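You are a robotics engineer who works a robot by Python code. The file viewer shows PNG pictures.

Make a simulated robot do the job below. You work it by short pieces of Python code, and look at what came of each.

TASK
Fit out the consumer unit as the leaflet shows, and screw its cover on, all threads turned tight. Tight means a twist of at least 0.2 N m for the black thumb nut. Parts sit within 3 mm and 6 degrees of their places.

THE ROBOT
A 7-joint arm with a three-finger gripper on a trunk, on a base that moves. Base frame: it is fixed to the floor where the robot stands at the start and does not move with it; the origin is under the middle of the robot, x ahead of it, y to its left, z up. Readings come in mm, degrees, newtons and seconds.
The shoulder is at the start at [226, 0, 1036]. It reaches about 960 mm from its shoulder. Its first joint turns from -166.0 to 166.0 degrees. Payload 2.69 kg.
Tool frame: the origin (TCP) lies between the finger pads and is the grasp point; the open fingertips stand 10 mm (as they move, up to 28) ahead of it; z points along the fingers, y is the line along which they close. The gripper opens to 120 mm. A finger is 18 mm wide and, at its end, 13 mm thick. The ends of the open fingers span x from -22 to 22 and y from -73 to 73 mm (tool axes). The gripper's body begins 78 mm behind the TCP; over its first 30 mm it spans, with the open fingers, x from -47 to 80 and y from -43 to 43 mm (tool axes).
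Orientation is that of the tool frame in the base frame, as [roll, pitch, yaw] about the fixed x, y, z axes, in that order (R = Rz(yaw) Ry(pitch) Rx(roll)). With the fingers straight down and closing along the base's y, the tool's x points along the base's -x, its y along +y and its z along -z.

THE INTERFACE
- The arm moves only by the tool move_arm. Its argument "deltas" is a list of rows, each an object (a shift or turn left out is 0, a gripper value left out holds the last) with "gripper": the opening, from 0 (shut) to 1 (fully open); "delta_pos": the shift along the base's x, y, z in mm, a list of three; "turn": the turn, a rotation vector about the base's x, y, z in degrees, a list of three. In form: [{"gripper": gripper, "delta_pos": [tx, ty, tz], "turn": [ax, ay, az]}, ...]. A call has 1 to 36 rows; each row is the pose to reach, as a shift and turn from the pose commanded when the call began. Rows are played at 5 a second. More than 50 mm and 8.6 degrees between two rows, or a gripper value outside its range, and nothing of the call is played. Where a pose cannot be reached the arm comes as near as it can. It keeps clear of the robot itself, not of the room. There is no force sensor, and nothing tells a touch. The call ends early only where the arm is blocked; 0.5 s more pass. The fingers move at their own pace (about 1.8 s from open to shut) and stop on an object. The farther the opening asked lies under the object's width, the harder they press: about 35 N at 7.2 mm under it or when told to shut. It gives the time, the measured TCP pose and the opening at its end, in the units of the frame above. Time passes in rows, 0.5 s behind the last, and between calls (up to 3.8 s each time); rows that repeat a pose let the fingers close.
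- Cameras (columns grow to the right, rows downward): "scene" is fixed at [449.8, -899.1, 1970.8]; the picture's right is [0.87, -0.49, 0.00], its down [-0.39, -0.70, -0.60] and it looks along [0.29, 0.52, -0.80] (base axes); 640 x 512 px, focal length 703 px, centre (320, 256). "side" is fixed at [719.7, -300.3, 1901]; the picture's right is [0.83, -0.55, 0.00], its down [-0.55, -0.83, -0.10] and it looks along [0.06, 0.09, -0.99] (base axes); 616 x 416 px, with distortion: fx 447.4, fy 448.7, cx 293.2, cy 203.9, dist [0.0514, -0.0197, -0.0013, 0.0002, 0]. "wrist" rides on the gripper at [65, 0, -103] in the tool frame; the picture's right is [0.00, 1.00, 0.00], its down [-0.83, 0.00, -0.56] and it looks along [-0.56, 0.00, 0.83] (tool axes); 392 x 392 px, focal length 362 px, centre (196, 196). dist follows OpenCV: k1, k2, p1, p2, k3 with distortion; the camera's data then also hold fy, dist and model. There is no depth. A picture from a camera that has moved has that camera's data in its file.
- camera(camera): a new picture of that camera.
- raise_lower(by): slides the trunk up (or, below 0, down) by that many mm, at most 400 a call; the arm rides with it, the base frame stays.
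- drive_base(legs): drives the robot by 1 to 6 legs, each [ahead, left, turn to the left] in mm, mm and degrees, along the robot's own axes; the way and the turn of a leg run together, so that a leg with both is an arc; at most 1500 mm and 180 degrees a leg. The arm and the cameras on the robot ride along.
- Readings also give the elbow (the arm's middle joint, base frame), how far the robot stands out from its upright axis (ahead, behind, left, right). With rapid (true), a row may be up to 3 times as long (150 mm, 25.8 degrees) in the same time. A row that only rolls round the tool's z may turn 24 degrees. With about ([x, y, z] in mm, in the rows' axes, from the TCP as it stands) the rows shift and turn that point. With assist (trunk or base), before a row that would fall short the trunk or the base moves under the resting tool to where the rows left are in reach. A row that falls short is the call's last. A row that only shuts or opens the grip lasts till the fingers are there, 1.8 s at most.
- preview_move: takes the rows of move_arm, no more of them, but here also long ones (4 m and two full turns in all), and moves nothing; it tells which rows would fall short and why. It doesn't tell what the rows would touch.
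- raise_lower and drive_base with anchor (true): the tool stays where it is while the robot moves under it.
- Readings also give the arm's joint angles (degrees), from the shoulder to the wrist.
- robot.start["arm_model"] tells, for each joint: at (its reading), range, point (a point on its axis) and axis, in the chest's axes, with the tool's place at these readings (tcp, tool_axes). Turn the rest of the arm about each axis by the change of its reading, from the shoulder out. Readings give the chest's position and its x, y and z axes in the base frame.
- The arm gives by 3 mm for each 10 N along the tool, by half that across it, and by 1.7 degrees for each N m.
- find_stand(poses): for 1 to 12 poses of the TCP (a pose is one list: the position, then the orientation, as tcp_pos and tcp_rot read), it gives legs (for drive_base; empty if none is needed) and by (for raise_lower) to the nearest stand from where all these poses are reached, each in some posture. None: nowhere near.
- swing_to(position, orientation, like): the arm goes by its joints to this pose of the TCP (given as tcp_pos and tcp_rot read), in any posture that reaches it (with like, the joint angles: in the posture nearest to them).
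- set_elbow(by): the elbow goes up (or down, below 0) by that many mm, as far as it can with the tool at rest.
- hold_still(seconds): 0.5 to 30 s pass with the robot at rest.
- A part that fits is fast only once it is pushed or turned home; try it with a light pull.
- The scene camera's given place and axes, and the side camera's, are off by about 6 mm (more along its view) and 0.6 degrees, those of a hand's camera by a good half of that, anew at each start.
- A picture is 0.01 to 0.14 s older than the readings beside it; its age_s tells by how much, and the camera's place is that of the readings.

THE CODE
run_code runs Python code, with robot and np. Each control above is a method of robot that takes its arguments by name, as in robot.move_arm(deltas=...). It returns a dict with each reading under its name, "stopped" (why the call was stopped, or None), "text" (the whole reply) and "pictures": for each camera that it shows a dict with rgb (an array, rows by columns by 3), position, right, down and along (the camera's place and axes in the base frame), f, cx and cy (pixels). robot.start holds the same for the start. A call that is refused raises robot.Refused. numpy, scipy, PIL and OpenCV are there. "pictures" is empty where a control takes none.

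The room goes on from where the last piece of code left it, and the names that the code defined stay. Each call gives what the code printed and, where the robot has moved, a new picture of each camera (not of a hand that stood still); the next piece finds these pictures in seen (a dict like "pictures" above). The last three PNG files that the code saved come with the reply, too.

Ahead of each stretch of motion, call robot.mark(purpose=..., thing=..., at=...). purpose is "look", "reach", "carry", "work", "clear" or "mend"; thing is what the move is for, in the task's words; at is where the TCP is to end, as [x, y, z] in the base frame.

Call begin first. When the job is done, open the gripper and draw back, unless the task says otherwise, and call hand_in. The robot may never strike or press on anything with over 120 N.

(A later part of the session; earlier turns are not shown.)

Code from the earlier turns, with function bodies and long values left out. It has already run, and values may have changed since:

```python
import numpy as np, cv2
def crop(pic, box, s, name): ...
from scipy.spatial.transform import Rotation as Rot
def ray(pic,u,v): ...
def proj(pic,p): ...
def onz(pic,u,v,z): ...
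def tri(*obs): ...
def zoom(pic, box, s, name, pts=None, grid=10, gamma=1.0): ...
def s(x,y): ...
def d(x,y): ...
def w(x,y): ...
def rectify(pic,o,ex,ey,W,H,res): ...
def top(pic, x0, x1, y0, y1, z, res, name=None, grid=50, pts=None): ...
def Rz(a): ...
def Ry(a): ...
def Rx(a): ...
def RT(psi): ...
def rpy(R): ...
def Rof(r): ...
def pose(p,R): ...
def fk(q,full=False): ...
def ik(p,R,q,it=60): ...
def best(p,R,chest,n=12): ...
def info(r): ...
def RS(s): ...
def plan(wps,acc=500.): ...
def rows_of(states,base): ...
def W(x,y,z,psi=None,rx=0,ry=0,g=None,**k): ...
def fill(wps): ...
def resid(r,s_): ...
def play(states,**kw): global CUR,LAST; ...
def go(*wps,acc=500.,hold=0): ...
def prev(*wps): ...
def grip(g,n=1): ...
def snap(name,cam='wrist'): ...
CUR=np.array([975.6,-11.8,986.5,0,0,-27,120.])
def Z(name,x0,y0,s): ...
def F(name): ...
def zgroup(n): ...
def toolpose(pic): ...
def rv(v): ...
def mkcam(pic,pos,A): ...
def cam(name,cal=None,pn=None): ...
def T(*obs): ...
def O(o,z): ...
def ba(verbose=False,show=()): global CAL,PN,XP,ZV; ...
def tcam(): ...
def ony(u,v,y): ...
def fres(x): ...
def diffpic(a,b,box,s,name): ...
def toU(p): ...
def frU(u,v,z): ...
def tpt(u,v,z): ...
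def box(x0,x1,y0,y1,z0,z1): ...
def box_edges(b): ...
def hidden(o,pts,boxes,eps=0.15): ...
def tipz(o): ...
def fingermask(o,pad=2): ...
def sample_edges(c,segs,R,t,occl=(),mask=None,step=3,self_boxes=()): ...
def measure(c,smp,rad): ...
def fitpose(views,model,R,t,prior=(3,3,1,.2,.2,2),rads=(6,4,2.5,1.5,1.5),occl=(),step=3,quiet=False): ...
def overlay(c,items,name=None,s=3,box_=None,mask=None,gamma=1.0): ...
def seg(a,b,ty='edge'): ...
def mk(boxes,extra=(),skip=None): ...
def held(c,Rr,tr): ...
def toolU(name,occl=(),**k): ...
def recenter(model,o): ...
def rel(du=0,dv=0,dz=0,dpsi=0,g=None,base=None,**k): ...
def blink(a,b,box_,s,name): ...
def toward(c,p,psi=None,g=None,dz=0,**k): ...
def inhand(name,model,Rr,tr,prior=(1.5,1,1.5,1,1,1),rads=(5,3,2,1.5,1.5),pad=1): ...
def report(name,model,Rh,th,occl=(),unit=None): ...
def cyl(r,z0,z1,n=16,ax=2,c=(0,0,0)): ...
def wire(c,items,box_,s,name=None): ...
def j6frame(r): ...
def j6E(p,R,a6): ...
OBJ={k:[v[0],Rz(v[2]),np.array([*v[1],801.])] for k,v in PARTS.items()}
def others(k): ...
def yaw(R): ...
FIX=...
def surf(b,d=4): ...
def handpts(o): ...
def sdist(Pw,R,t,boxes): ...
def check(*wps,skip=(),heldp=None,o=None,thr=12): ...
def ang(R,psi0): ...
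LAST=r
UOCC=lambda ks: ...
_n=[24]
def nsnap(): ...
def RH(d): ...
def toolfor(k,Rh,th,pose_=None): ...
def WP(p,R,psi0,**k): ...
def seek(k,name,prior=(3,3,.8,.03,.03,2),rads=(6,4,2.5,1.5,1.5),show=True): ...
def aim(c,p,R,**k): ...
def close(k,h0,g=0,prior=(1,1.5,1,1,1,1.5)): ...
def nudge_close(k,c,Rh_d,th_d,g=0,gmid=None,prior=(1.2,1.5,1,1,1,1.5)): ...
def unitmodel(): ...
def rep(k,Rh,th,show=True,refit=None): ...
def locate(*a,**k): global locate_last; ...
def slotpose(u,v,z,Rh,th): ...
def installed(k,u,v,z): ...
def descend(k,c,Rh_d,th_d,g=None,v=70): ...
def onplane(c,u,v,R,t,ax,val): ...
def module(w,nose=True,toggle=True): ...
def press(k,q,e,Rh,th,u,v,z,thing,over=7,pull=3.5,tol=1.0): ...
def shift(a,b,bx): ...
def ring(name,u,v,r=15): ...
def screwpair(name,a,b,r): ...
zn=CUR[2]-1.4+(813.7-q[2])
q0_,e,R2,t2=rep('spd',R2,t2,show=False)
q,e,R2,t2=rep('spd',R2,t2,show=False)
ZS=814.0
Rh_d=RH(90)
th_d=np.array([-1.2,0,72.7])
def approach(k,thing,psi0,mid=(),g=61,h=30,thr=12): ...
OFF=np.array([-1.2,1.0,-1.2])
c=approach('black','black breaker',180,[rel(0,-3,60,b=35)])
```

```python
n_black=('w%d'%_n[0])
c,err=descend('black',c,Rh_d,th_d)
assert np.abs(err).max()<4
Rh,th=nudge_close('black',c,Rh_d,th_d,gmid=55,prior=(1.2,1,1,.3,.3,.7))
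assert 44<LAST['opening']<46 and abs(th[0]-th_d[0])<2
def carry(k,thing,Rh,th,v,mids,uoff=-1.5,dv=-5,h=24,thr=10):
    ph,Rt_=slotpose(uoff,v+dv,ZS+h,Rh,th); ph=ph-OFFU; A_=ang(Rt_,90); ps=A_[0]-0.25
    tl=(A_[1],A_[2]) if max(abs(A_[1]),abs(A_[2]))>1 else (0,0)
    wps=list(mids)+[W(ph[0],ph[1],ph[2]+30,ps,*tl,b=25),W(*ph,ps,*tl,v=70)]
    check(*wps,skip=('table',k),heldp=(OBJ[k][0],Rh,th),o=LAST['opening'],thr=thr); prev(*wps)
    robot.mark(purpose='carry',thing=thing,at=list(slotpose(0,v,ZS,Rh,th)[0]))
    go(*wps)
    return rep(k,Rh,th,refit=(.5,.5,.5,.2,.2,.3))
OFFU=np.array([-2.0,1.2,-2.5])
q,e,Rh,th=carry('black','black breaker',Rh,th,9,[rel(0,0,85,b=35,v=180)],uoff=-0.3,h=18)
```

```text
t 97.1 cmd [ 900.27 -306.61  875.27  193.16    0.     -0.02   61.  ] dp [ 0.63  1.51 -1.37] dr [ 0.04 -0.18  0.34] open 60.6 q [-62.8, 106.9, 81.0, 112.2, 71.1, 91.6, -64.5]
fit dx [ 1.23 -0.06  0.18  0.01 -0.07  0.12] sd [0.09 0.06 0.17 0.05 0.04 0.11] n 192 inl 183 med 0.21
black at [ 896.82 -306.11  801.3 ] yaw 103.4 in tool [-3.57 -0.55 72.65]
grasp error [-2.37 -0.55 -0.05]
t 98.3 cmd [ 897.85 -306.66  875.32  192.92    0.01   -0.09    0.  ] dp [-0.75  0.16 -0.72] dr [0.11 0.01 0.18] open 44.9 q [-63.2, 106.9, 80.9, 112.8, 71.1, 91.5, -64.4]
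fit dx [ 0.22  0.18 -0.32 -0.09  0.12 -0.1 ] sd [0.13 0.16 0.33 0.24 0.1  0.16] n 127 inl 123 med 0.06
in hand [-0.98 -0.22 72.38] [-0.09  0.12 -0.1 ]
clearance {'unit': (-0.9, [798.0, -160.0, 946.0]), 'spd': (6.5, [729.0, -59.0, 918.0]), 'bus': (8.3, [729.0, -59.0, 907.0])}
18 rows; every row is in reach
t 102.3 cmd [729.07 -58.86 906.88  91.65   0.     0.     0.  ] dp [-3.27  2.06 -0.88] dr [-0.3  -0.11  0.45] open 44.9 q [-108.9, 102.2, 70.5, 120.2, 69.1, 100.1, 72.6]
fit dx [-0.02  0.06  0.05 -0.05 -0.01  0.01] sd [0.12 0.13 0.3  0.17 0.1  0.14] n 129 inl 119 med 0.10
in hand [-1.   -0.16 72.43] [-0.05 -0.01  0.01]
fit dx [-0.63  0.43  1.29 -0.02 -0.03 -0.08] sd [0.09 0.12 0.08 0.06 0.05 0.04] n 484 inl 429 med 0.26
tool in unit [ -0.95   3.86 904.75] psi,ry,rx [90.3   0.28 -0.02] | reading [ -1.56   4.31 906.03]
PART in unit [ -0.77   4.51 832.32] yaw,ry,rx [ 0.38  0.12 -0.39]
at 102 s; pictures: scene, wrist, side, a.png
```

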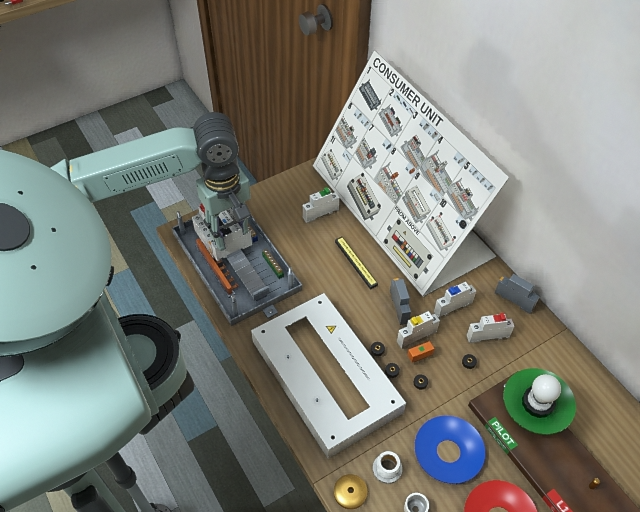

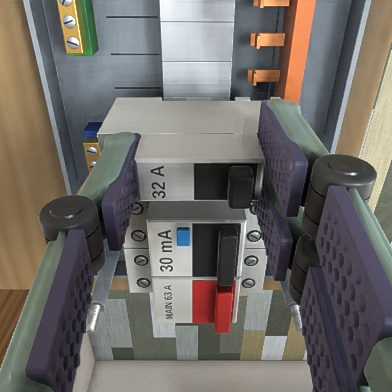

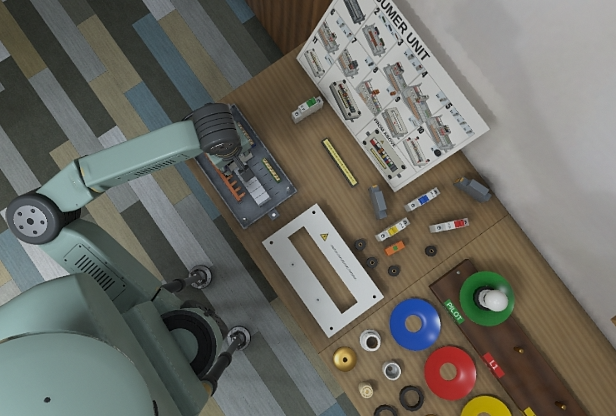

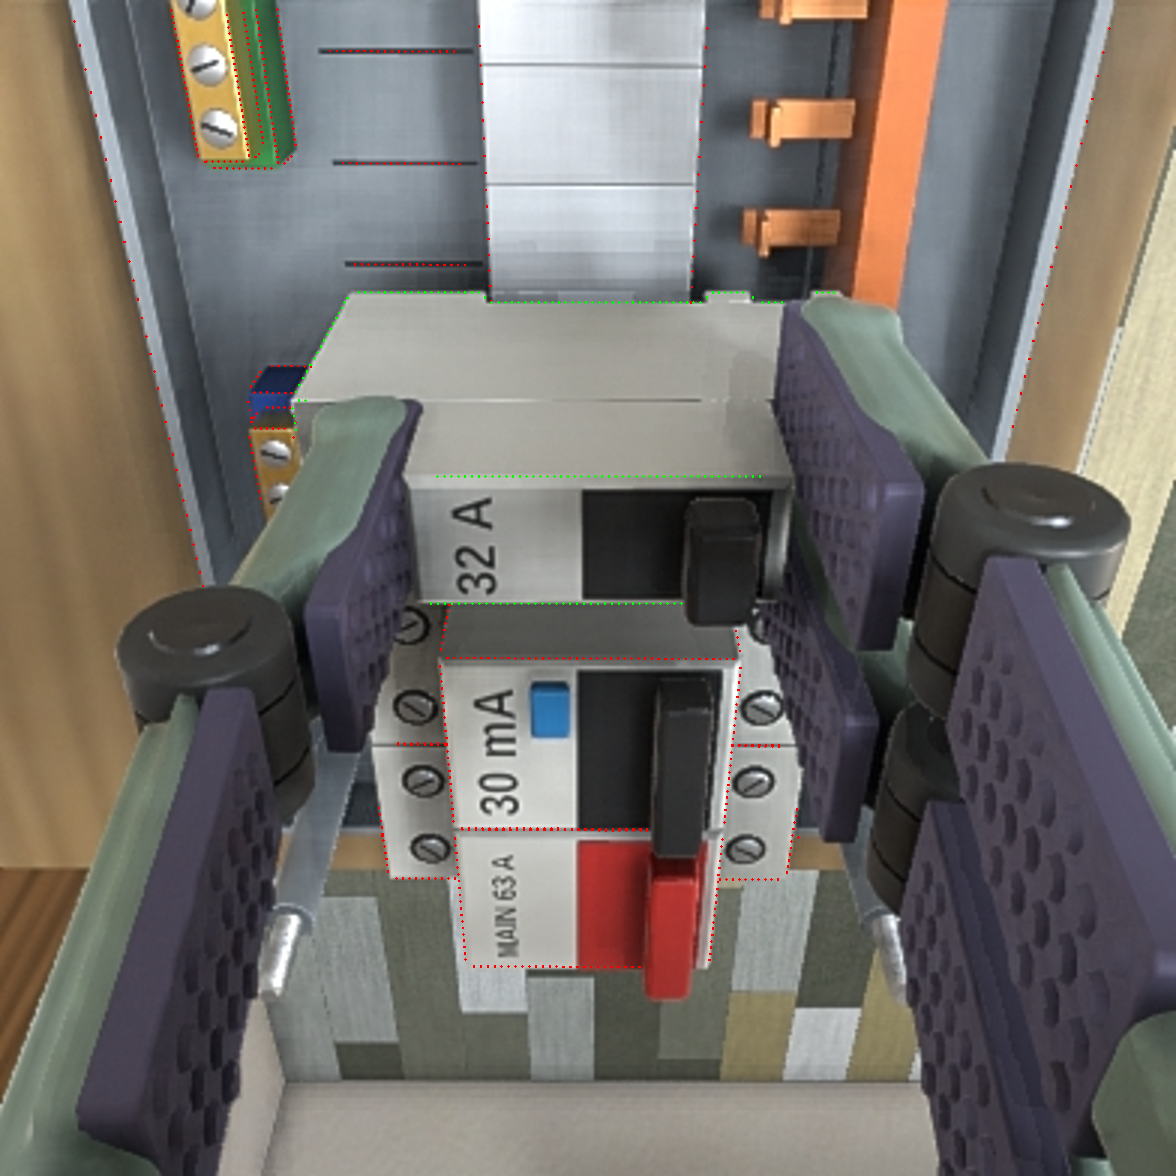

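```python
def check(*wps,skip=(),heldp=None,o=None,thr=12,need=None):
    st=plan(fill(list(wps))); st=np.r_[[CUR],st]
    st=np.array([st[i]+(st[i+1]-st[i])*f for i in range(len(st)-1) for f in (0,.25,.5,.75)]+[st[-1]]); res={}; bad={}
    HP_=None if heldp is None else np.concatenate([surf(b,5) for b in heldp[0]['b']])@heldp[1].T+heldp[2]
    cache={}
    for s_ in st:
        oo=round(s_[6] if o is None else o)
        if oo not in cache: cache[oo]=handpts(oo) if HP_ is None else np.r_[handpts(oo),HP_]
        Pw=cache[oo]@RS(s_).T+s_[:3]
        free=np.linalg.norm((s_-st[0])[:2])>12 and np.linalg.norm((s_-st[-1])[:2])>12
        for n,(R,t,bx) in list(FIX.items())+[(n,(R,t,m['b'])) for n,(m,R,t) in OBJ.items()]:
            if n in skip or (n in OBJ and np.linalg.norm((t-s_[:3])[:2])>260): continue
            d_=sdist(Pw,R,t,bx)
            if d_<res.get(n,(1e9,))[0]: res[n]=(round(float(d_),1),s_[:3].round(0).tolist())
            if need is not None and d_<(need if free else 1.0): bad[n]=res[n]
    print('clearance',{k:v for k,v in res.items() if v[0]<thr})
    assert not bad, bad
_check=check
def check(*a,**k):
    k.setdefault('need',6); return _check(*a,**k)
def lineup(k,q,e,Rh,th,u,v,z,gain=0.85):
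    go(rel((u-q[0])*gain,(v-q[1])*gain,z-q[2],-e[0]*0.6,v=25))
    return rep(k,Rh,th,show=False)
def press(k,q,e,Rh,th,u,v,z,thing,over=9,pull=3.8,tol=1.2):
    robot.mark(purpose='work',thing=thing,at=list(slotpose(u,v,z,Rh,th)[0]))
    dz=z-q[2]; zn=CUR[2]+dz; du,dv=u-q[0],v-q[1]; dp=-e[0]*0.5
    go(rel(du,dv,-2,dp,v=15,b=1.5),rel(du,dv,dz-over,dp,v=25))
    q,e,R2,t2=rep(k,Rh,th,refit=(.5,.5,.7,.3,.3,.3))
    if q[2]<z+tol:
        go(rel(0,0,zn+pull-CUR[2],v=30)); q1=q
        q,e,R2,t2=rep(k,R2,t2); print('rise under pull %.2f'%(q[2]-q1[2])); ok=abs(q[2]-q1[2])<0.25
    else: print('NOT SEATED'); ok=False
    return ok,q,e,R2,t2
q,e,Rh,th=lineup('black',q,e,Rh,th,0,8.6,ZS+11)
assert abs(q[0])<1.5 and abs(q[1]-9)<2
ok,q,e,R2,t2=press('black',q,e,Rh,th,0,9.1,ZS,'black breaker')
```

```text
t 103.2 cmd [729.6  -55.36 899.56  91.42   0.     0.     0.  ] dp [-1.    1.76 -0.96] dr [-0.4  -0.01  0.18] open 44.9 q [-108.7, 101.6, 71.4, 120.0, 70.0, 99.7, 73.4]
fit dx [-0.27  0.05  1.09 -0.04 -0.01 -0.13] sd [0.08 0.1  0.07 0.06 0.06 0.04] n 490 inl 444 med 0.23
tool in unit [  0.65   6.82 897.9 ] psi,ry,rx [89.86  0.35  0.01] | reading [  0.38   6.88 898.98]
PART in unit [  0.8    7.38 825.47] yaw,ry,rx [-0.05  0.16 -0.46]
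t 104.4 cmd [728.74 -53.67 879.1   91.45   0.     0.     0.  ] dp [-0.84  1.07  7.2 ] dr [-0.3  -0.01  0.15] open 45.2 q [-108.9, 100.6, 72.8, 120.8, 71.7, 98.9, 73.4]
fit dx [ 0.    0.05 -0.26  0.12 -0.41 -0.08] sd [0.13 0.15 0.35 0.24 0.09 0.15] n 131 inl 117 med 0.14
in hand [-1.   -0.11 72.16] [ 0.12 -0.41 -0.08]
fit dx [ 0.63 -0.17  0.61 -0.03  0.   -0.16] sd [0.06 0.08 0.06 0.05 0.05 0.04] n 544 inl 496 med 0.25
tool in unit [ -0.22   8.32 886.08] psi,ry,rx [89.87  0.17 -0.09] | reading [  0.4    8.14 886.69]
PART in unit [  0.     9.1  813.91] yaw,ry,rx [ 0.04 -0.06  0.12]
t 105.2 cmd [728.74 -53.67 891.9   91.45   0.     0.     0.  ] dp [-0.74  1.07 -5.6 ] dr [-0.3  -0.01  0.15] open 45.2 q [-109.0, 100.7, 72.6, 120.8, 71.5, 99.0, 73.5]
fit dx [ 0.65 -0.25  0.61  0.01 -0.   -0.15] sd [0.06 0.08 0.07 0.05 0.06 0.04] n 539 inl 491 med 0.26
tool in unit [ -0.14   8.41 886.06] psi,ry,rx [89.86  0.24 -0.05] | reading [  0.5    8.14 886.67]
PART in unit [  0.03   9.11 813.89] yaw,ry,rx [ 0.03 -0.02  0.06]
rise under pull -0.02
at 105 s; pictures: scene, wrist, side, a.png
```

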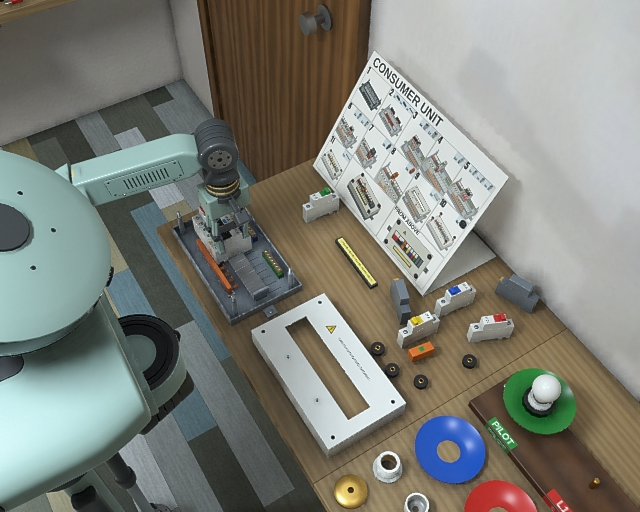

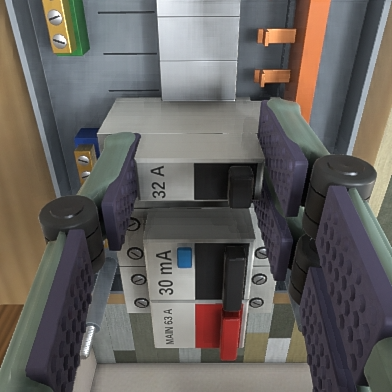

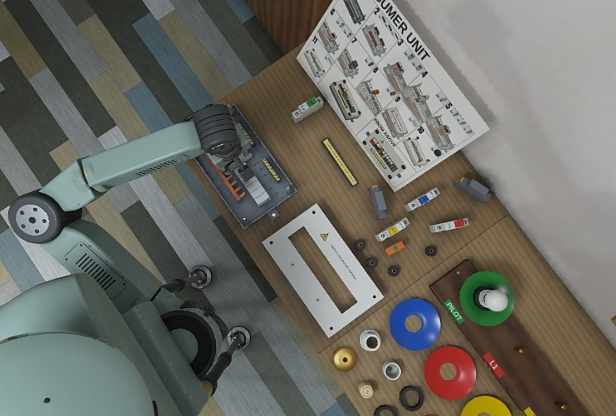

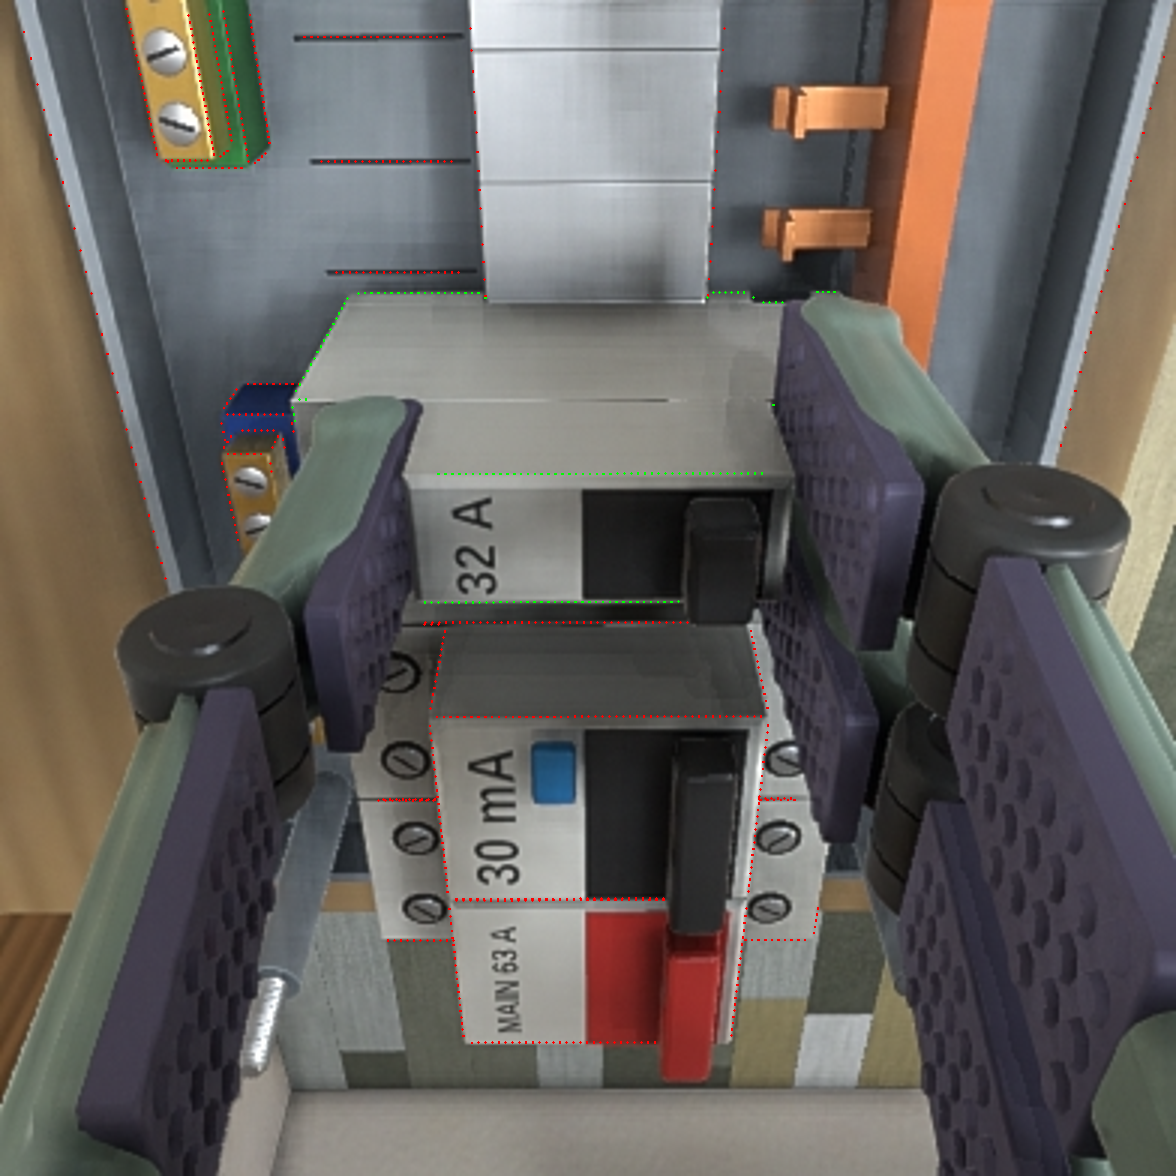

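```python
def release(k,v,thing,g=54,u=0,z=None):
    installed(k,u,v,ZS if z is None else z)
    robot.mark(purpose='clear',thing=thing,at=[CUR[0],CUR[1],CUR[2]+45])
    go(rel(0,0,-3.3,g=g,v=12),hold=1)
release('black',9,'black breaker')
c=approach('yellow','yellow breaker',90,[rel(0,-2,50,b=30)])
```

```text
t 105.9 cmd [728.74 -53.67 888.6   91.45   0.     0.    54.  ] dp [-0.44  2.57 -1.3 ] dr [-0.3  -0.01  0.15] open 54.4 q [-108.9, 100.7, 72.7, 120.5, 71.6, 99.0, 73.7]
[ 951.45 -396.92  873.68] (np.float64(87.52892308135733), np.float64(6.371759973161104e-05), np.float64(-0.0001513436844404909))
clearance {'rcd': (7.8, [729.0, -54.0, 889.0]), 'spd': (5.5, [729.0, -54.0, 889.0]), 'black': (3.2, [729.0, -54.0, 889.0]), 'yellow': (11.3, [953.0, -398.0, 905.0])}
12 rows; every row is in reach
t 108.8 cmd [ 952.65 -397.92  904.88   87.53    0.     -0.     61.  ] dp [-0.75  1.12 -0.18] dr [-0.2   0.11  0.47] open 60.2 q [-45.5, 109.4, 82.3, 99.0, 69.5, 94.1, 36.5]
fit dx [ 0.82  0.2  -0.79 -0.    0.    0.53] sd [0.06 0.1  0.24 0.03 0.03 0.09] n 206 inl 186 med 0.18
yellow at [ 952.33 -395.51  800.19] yaw -1.9 in tool [ -1.54  -0.67 104.79]
at 109 s; pictures: scene, wrist, side, a.png
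```

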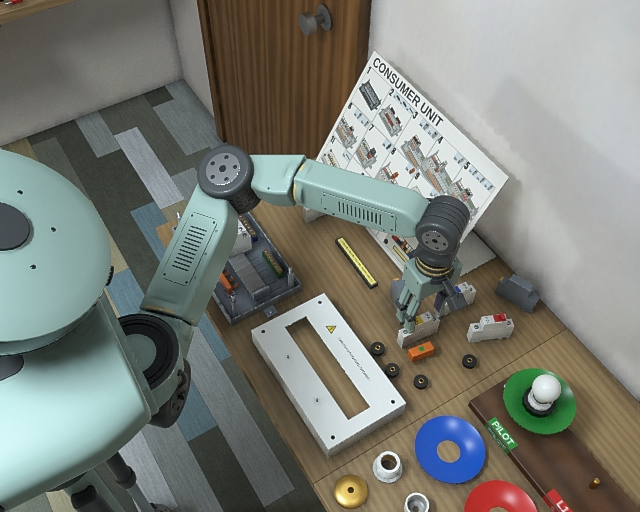

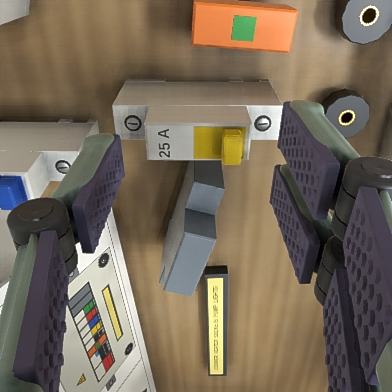

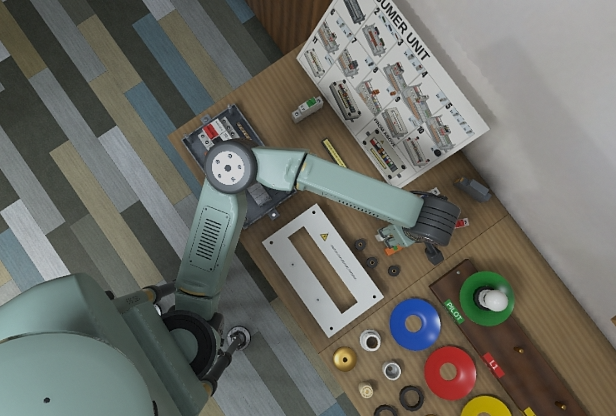

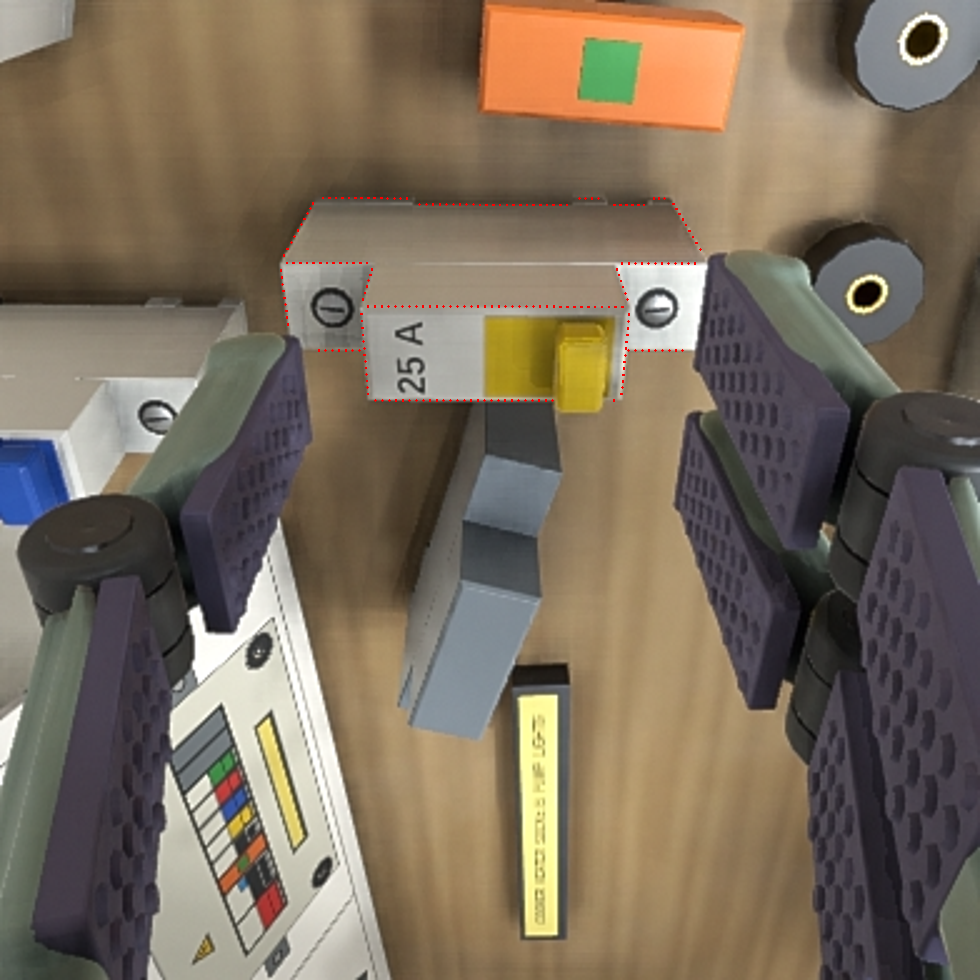

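```python
import inspect
c,err=descend('yellow',c,Rh_d,th_d)
```

```text
t 109.7 cmd [ 953.24 -397.97  872.79   87.47   -0.      0.     61.  ] dp [-1.04  2.27  0.01] dr [-0.3   0.01  0.53] open 60.2 q [-45.8, 107.1, 84.9, 101.0, 72.1, 91.4, 35.9]
fit dx [-1.37 -0.4   0.7  -0.01  0.01  0.03] sd [0.06 0.07 0.16 0.04 0.05 0.1 ] n 202 inl 195 med 0.15
yellow at [ 950.95 -395.92  800.89] yaw -1.9 in tool [ 0.06  0.55 72.07]
grasp error [ 1.26  0.55 -0.63]
at 110 s; pictures: scene, wrist, side, a.png
```

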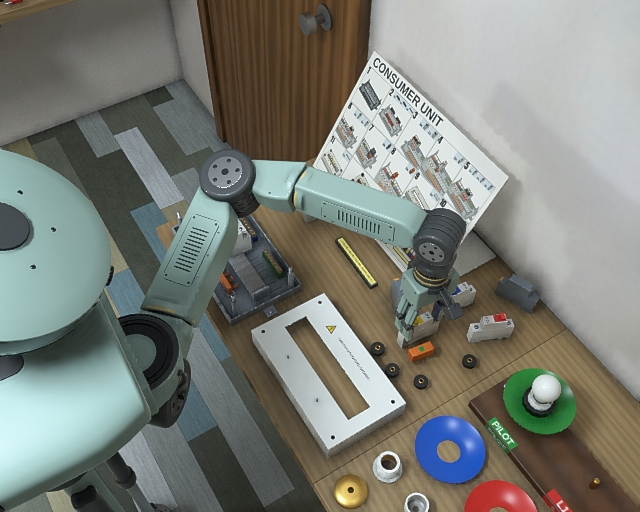

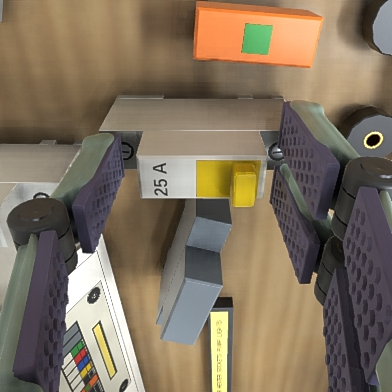

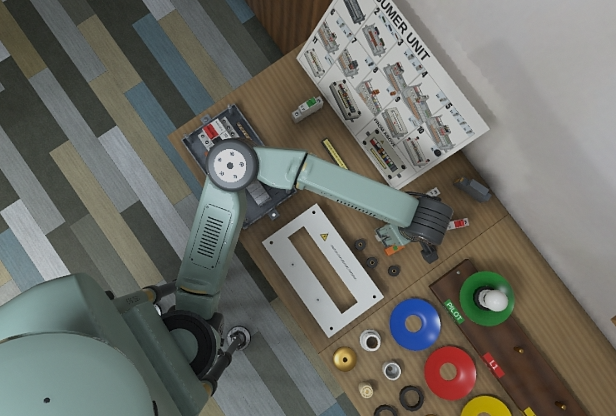

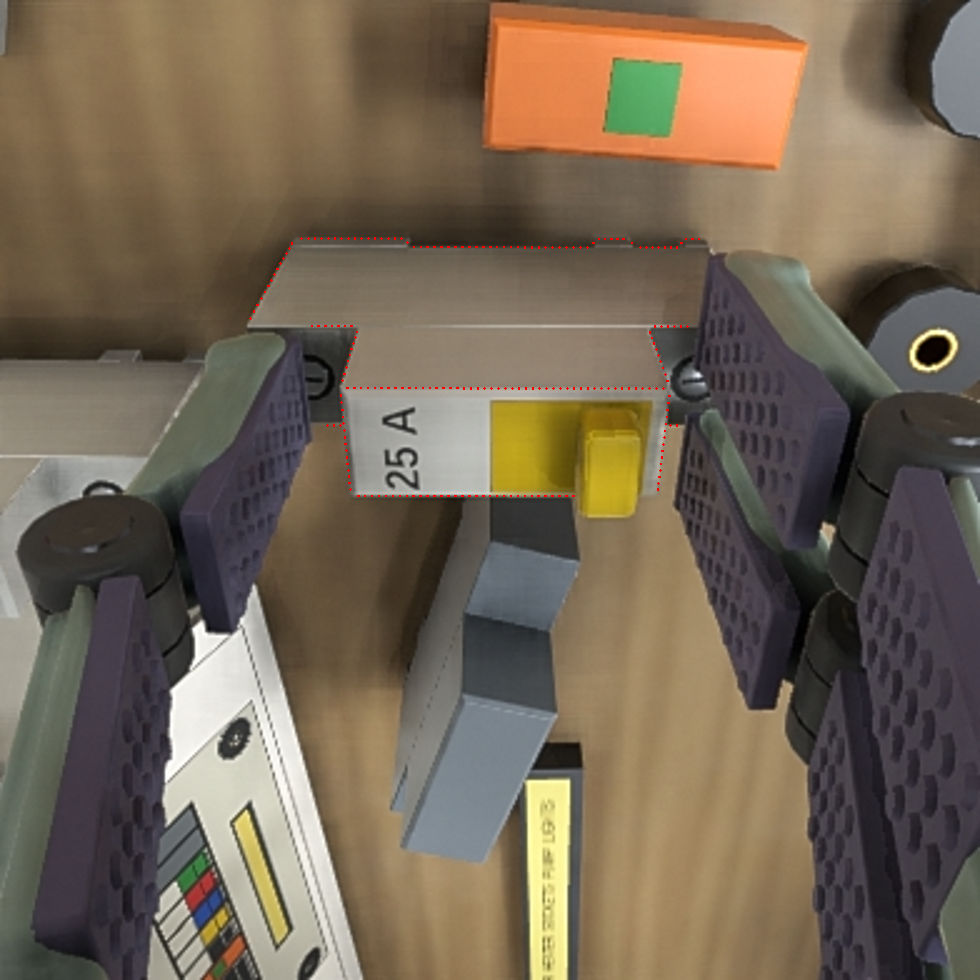

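```python
Rh,th=nudge_close('yellow',c,Rh_d,th_d,gmid=55,prior=(1.2,1,1,.3,.3,.7)); print(th, Rot.from_matrix(Rh@Rh_d.T).as_rotvec(degrees=True))
```

```text
t 110.8 cmd [ 952.66 -399.59  873.42   87.42   -0.02    0.01    0.  ] dp [0.34 1.49 0.18] dr [-0.28  0.   -0.12] open 44.8 q [-45.5, 107.1, 84.9, 100.8, 72.1, 91.5, 36.3]
fit dx [-0.33  0.03 -0.2  -0.13  0.11  0.06] sd [0.12 0.13 0.32 0.24 0.1  0.16] n 129 inl 126 med 0.07
in hand [-1.53 -0.37 72.5 ] [-0.13  0.11  0.06]
[-1.53 -0.37 72.5 ] [-0.13  0.11  0.06]
at 111 s; pictures: scene, wrist, side, a.png
```

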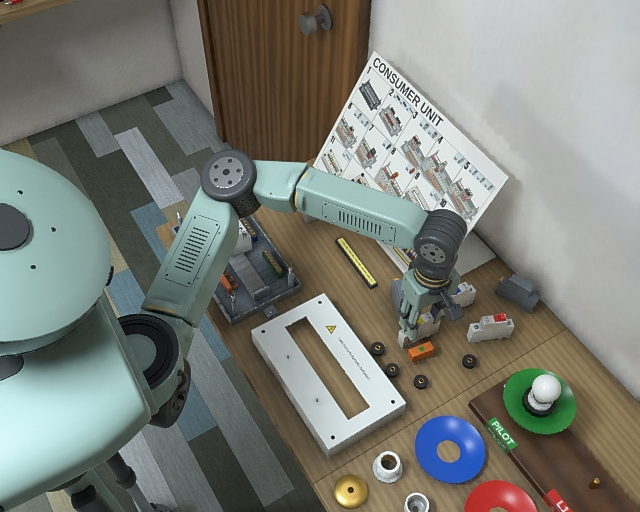

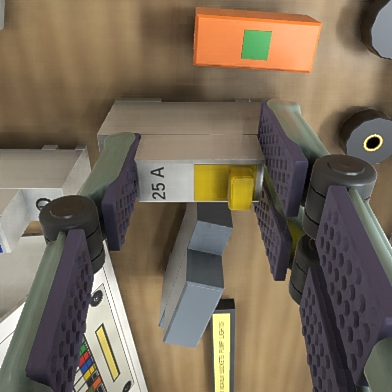

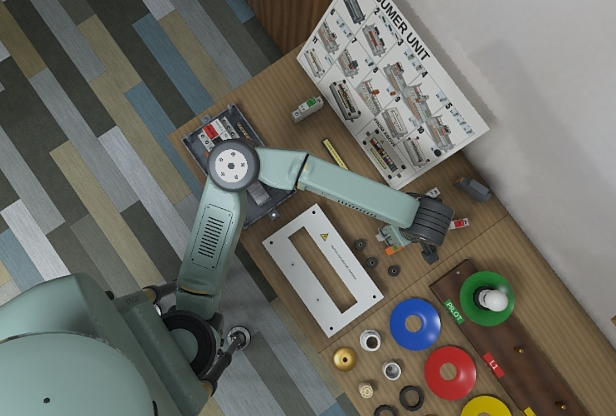

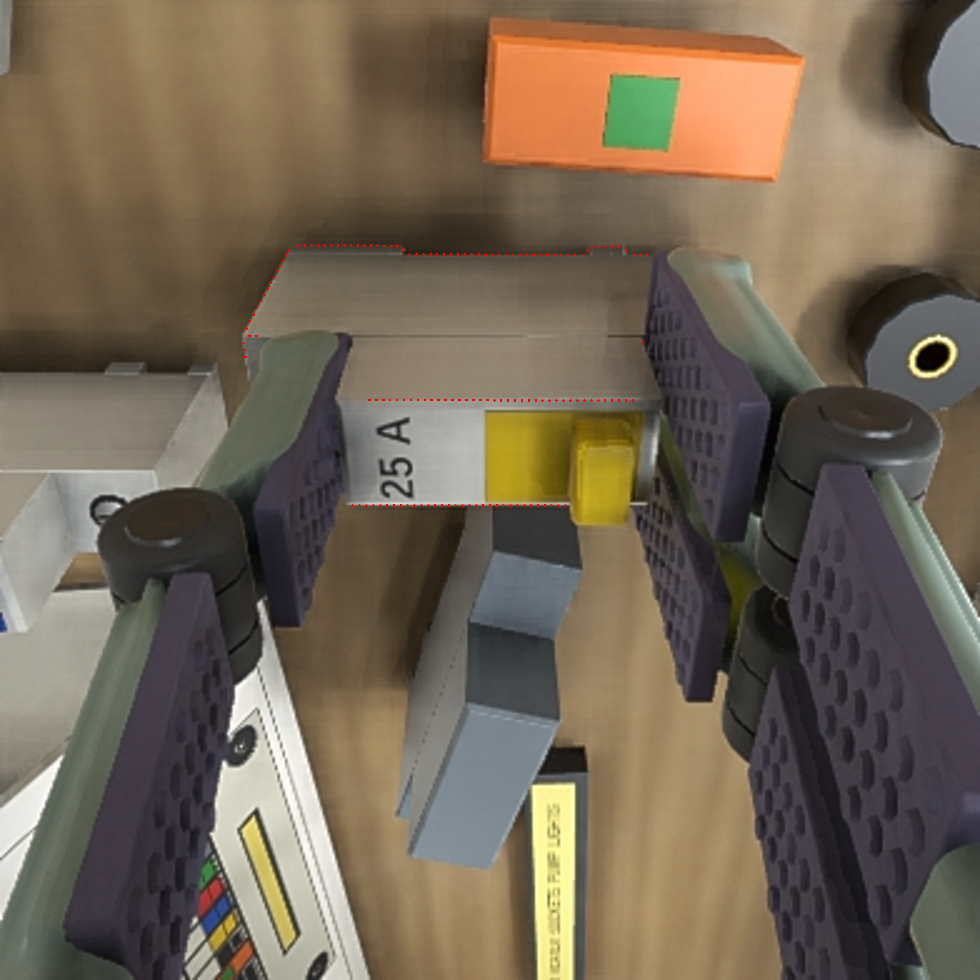

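```python
mids=[W(CUR[0],CUR[1],968,b=35), W(745,-100,968,91,b=30)]
q,e,Rh,th=carry('yellow','yellow breaker',Rh,th,-9,mids)
```

```text
clearance {'black': (2.5, [728.0, -77.0, 913.0])}
14 rows; every row is in reach
t 114.0 cmd [728.31 -77.42 913.    91.81   0.     0.     0.  ] dp [-2.91  0.62 -1.5 ] dr [-0.3  -0.01  0.29] open 44.8 q [-109.0, 104.6, 69.9, 122.3, 66.5, 98.3, 70.2]
fit dx [ 0.03  0.05 -0.01 -0.03 -0.04 -0.03] sd [0.11 0.13 0.28 0.17 0.09 0.13] n 127 inl 125 med 0.13
in hand [-1.5  -0.32 72.49] [-0.03 -0.04 -0.03]
fit dx [-0.38  0.3   1.05  0.09  0.   -0.08] sd [0.1  0.11 0.08 0.06 0.06 0.04] n 585 inl 520 med 0.25
tool in unit [ -2.36 -15.95 909.31] psi,ry,rx [90.27  0.32  0.02] | reading [ -2.73 -15.64 910.36]
PART in unit [ -2.08 -14.86 836.82] yaw,ry,rx [ 0.24  0.18 -0.39]
at 114 s; pictures: scene, wrist, side, a.png
```

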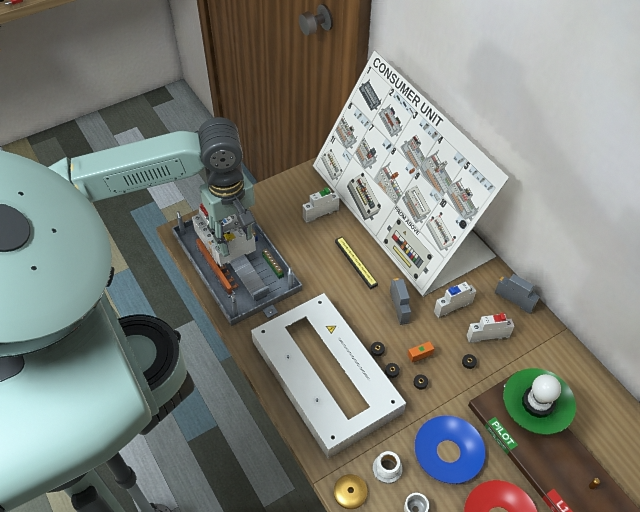

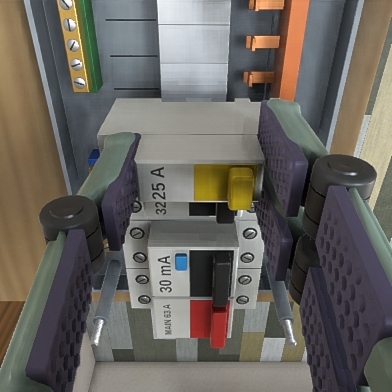

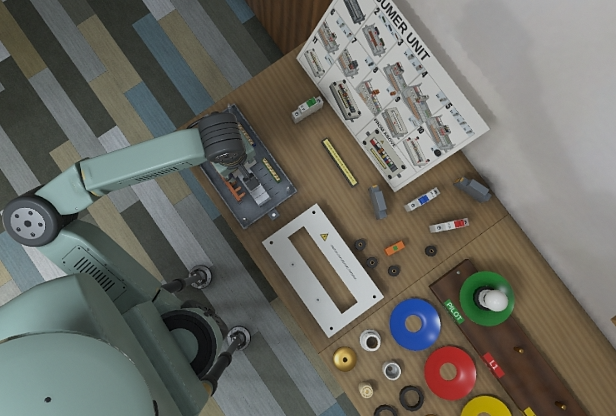

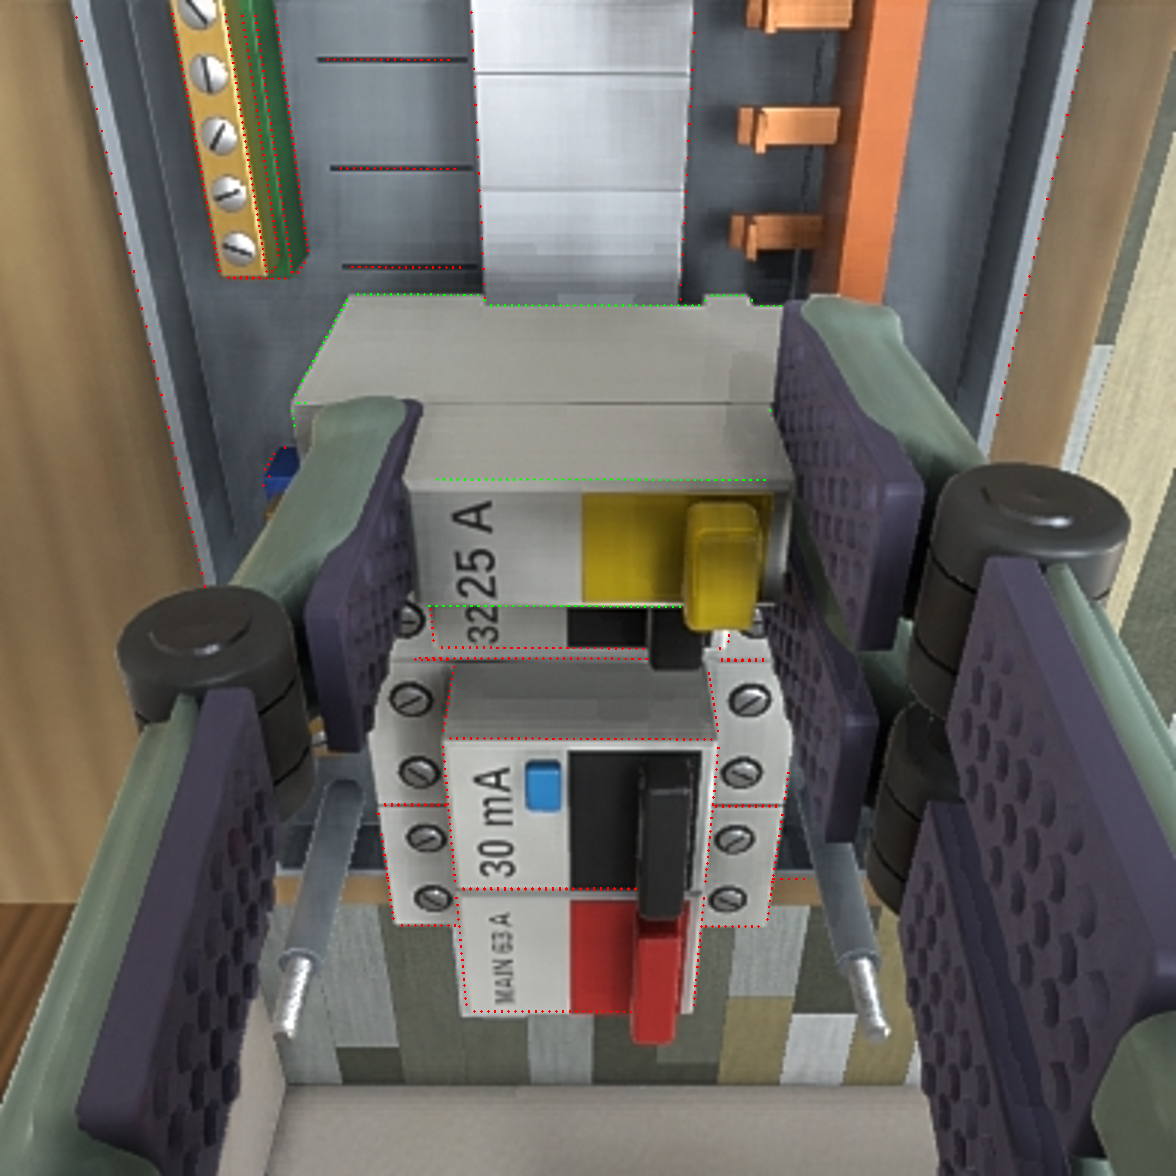

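```python
def settle(k,q,e,Rh,th,v,u=0,z=None,u1=-1.3,gain=0.9):
    z=ZS+11 if z is None else z
    go(rel((u1-q[0]),(v-2.0-q[1])*gain,ZS+15.5-q[2],-e[0]*0.5,v=35,b=3), rel((u-0.2-q[0]),(v-0.4-q[1]),z-q[2],-e[0]*0.6,v=22))
    return rep(k,Rh,th,show=True)
q,e,Rh,th=settle('yellow',q,e,Rh,th,-9)
```

```text
t 114.8 cmd [730.   -71.9  901.18  91.66   0.     0.     0.  ] dp [-1.7   1.7  -0.68] dr [-0.31  0.29  0.64] open 44.8 q [-108.7, 103.9, 71.5, 121.8, 67.8, 98.0, 70.9]
fit dx [-0.14  0.2   1.05  0.11 -0.01 -0.05] sd [0.08 0.09 0.07 0.05 0.05 0.04] n 595 inl 528 med 0.22
tool in unit [ -0.16  -9.66 899.7 ] psi,ry,rx [90.42  0.43  0.33] | reading [ -0.29  -9.46 900.75]
PART in unit [ -0.26  -8.71 827.21] yaw,ry,rx [ 0.38  0.49 -0.5 ]
at 115 s; pictures: scene, wrist, side, a.png
```

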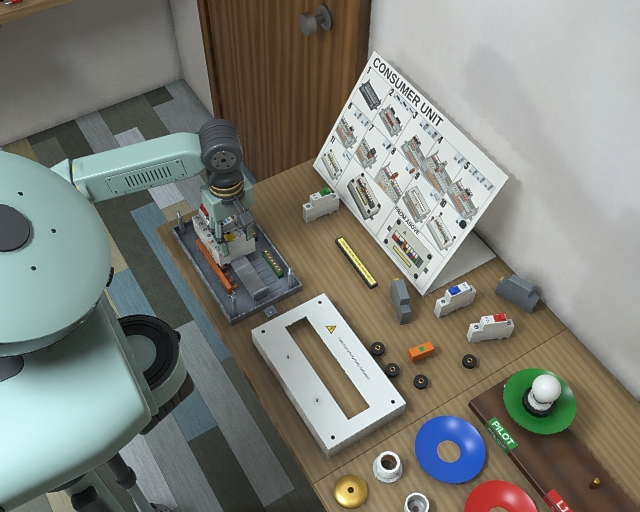

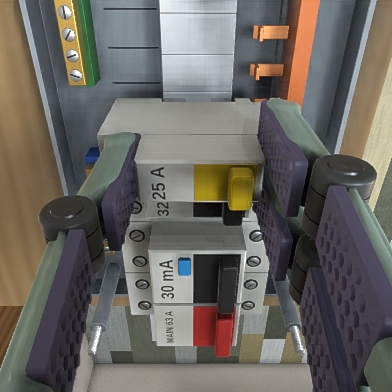

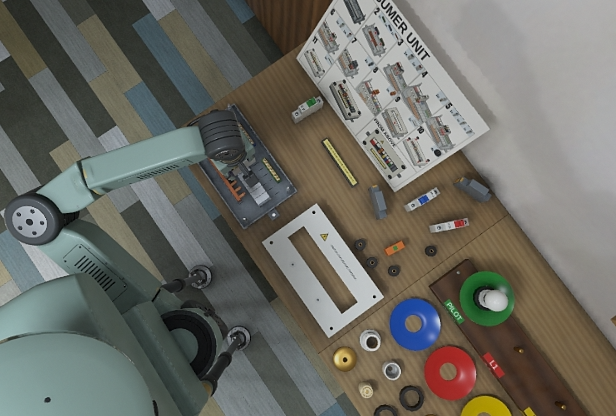

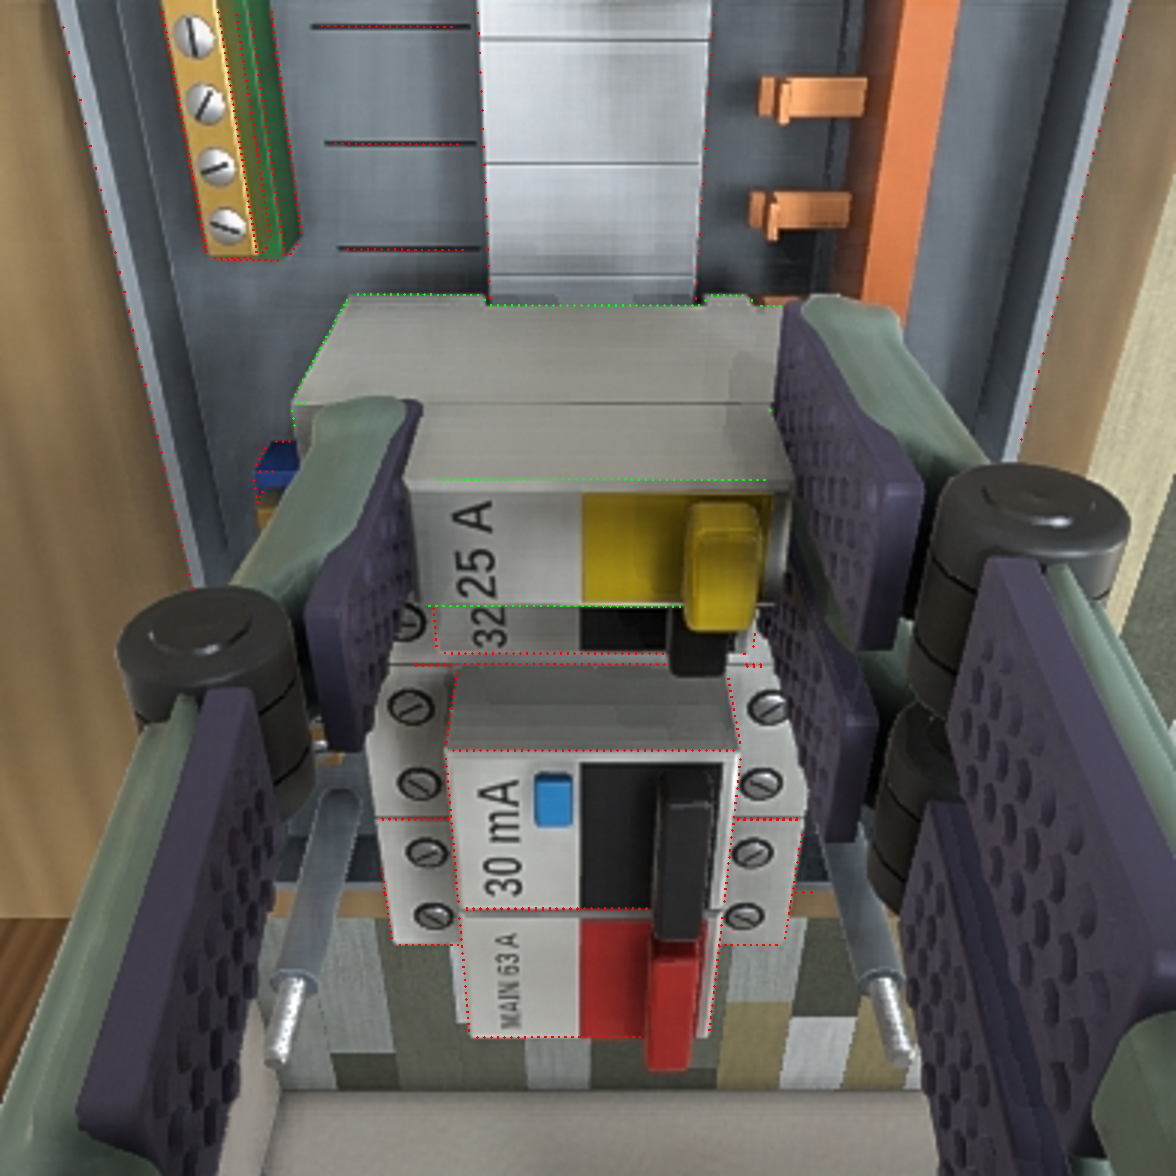

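```python
ok,q,e,R2,t2=press('yellow',q,e,Rh,th,0,-9,ZS,'yellow breaker'); print(ok)
```

```text
t 116.1 cmd [730.28 -72.18 878.98  91.47   0.     0.     0.  ] dp [-2.68  0.58  6.52] dr [-0.1  -0.    0.43] open 44.8 q [-108.8, 102.8, 73.1, 123.0, 69.8, 96.8, 70.8]
fit dx [-0.18 -0.09  0.35 -0.04  0.01  0.08] sd [0.12 0.13 0.29 0.23 0.1  0.16] n 128 inl 117 med 0.17
in hand [-1.68 -0.4  72.84] [-0.04  0.01  0.08]
fit dx [ 0.05 -0.53  0.16  0.23  0.01 -0.04] sd [0.07 0.06 0.06 0.04 0.05 0.04] n 653 inl 584 med 0.29
tool in unit [ -0.3   -9.59 885.65] psi,ry,rx [90.11  0.36  0.03] | reading [ -0.26 -10.11 885.81]
PART in unit [  0.07  -8.36 812.8 ] yaw,ry,rx [-0.    0.23 -0.43]
t 117.0 cmd [730.28 -72.18 891.78  91.47   0.     0.     0.  ] dp [-2.58  0.68 -6.18] dr [-0.2   0.09  0.43] open 44.8 q [-109.0, 102.9, 72.8, 123.0, 69.5, 96.9, 70.8]
fit dx [ 0.02 -0.41  0.13  0.15  0.02 -0.05] sd [0.07 0.06 0.06 0.04 0.05 0.04] n 648 inl 570 med 0.26
tool in unit [ -0.13  -9.63 885.73] psi,ry,rx [90.12  0.37  0.07] | reading [ -0.13 -10.04 885.87]
PART in unit [  0.18  -8.43 812.88] yaw,ry,rx [ 0.01  0.27 -0.45]
rise under pull 0.08
True
at 117 s; pictures: scene, wrist, side, a.png
```

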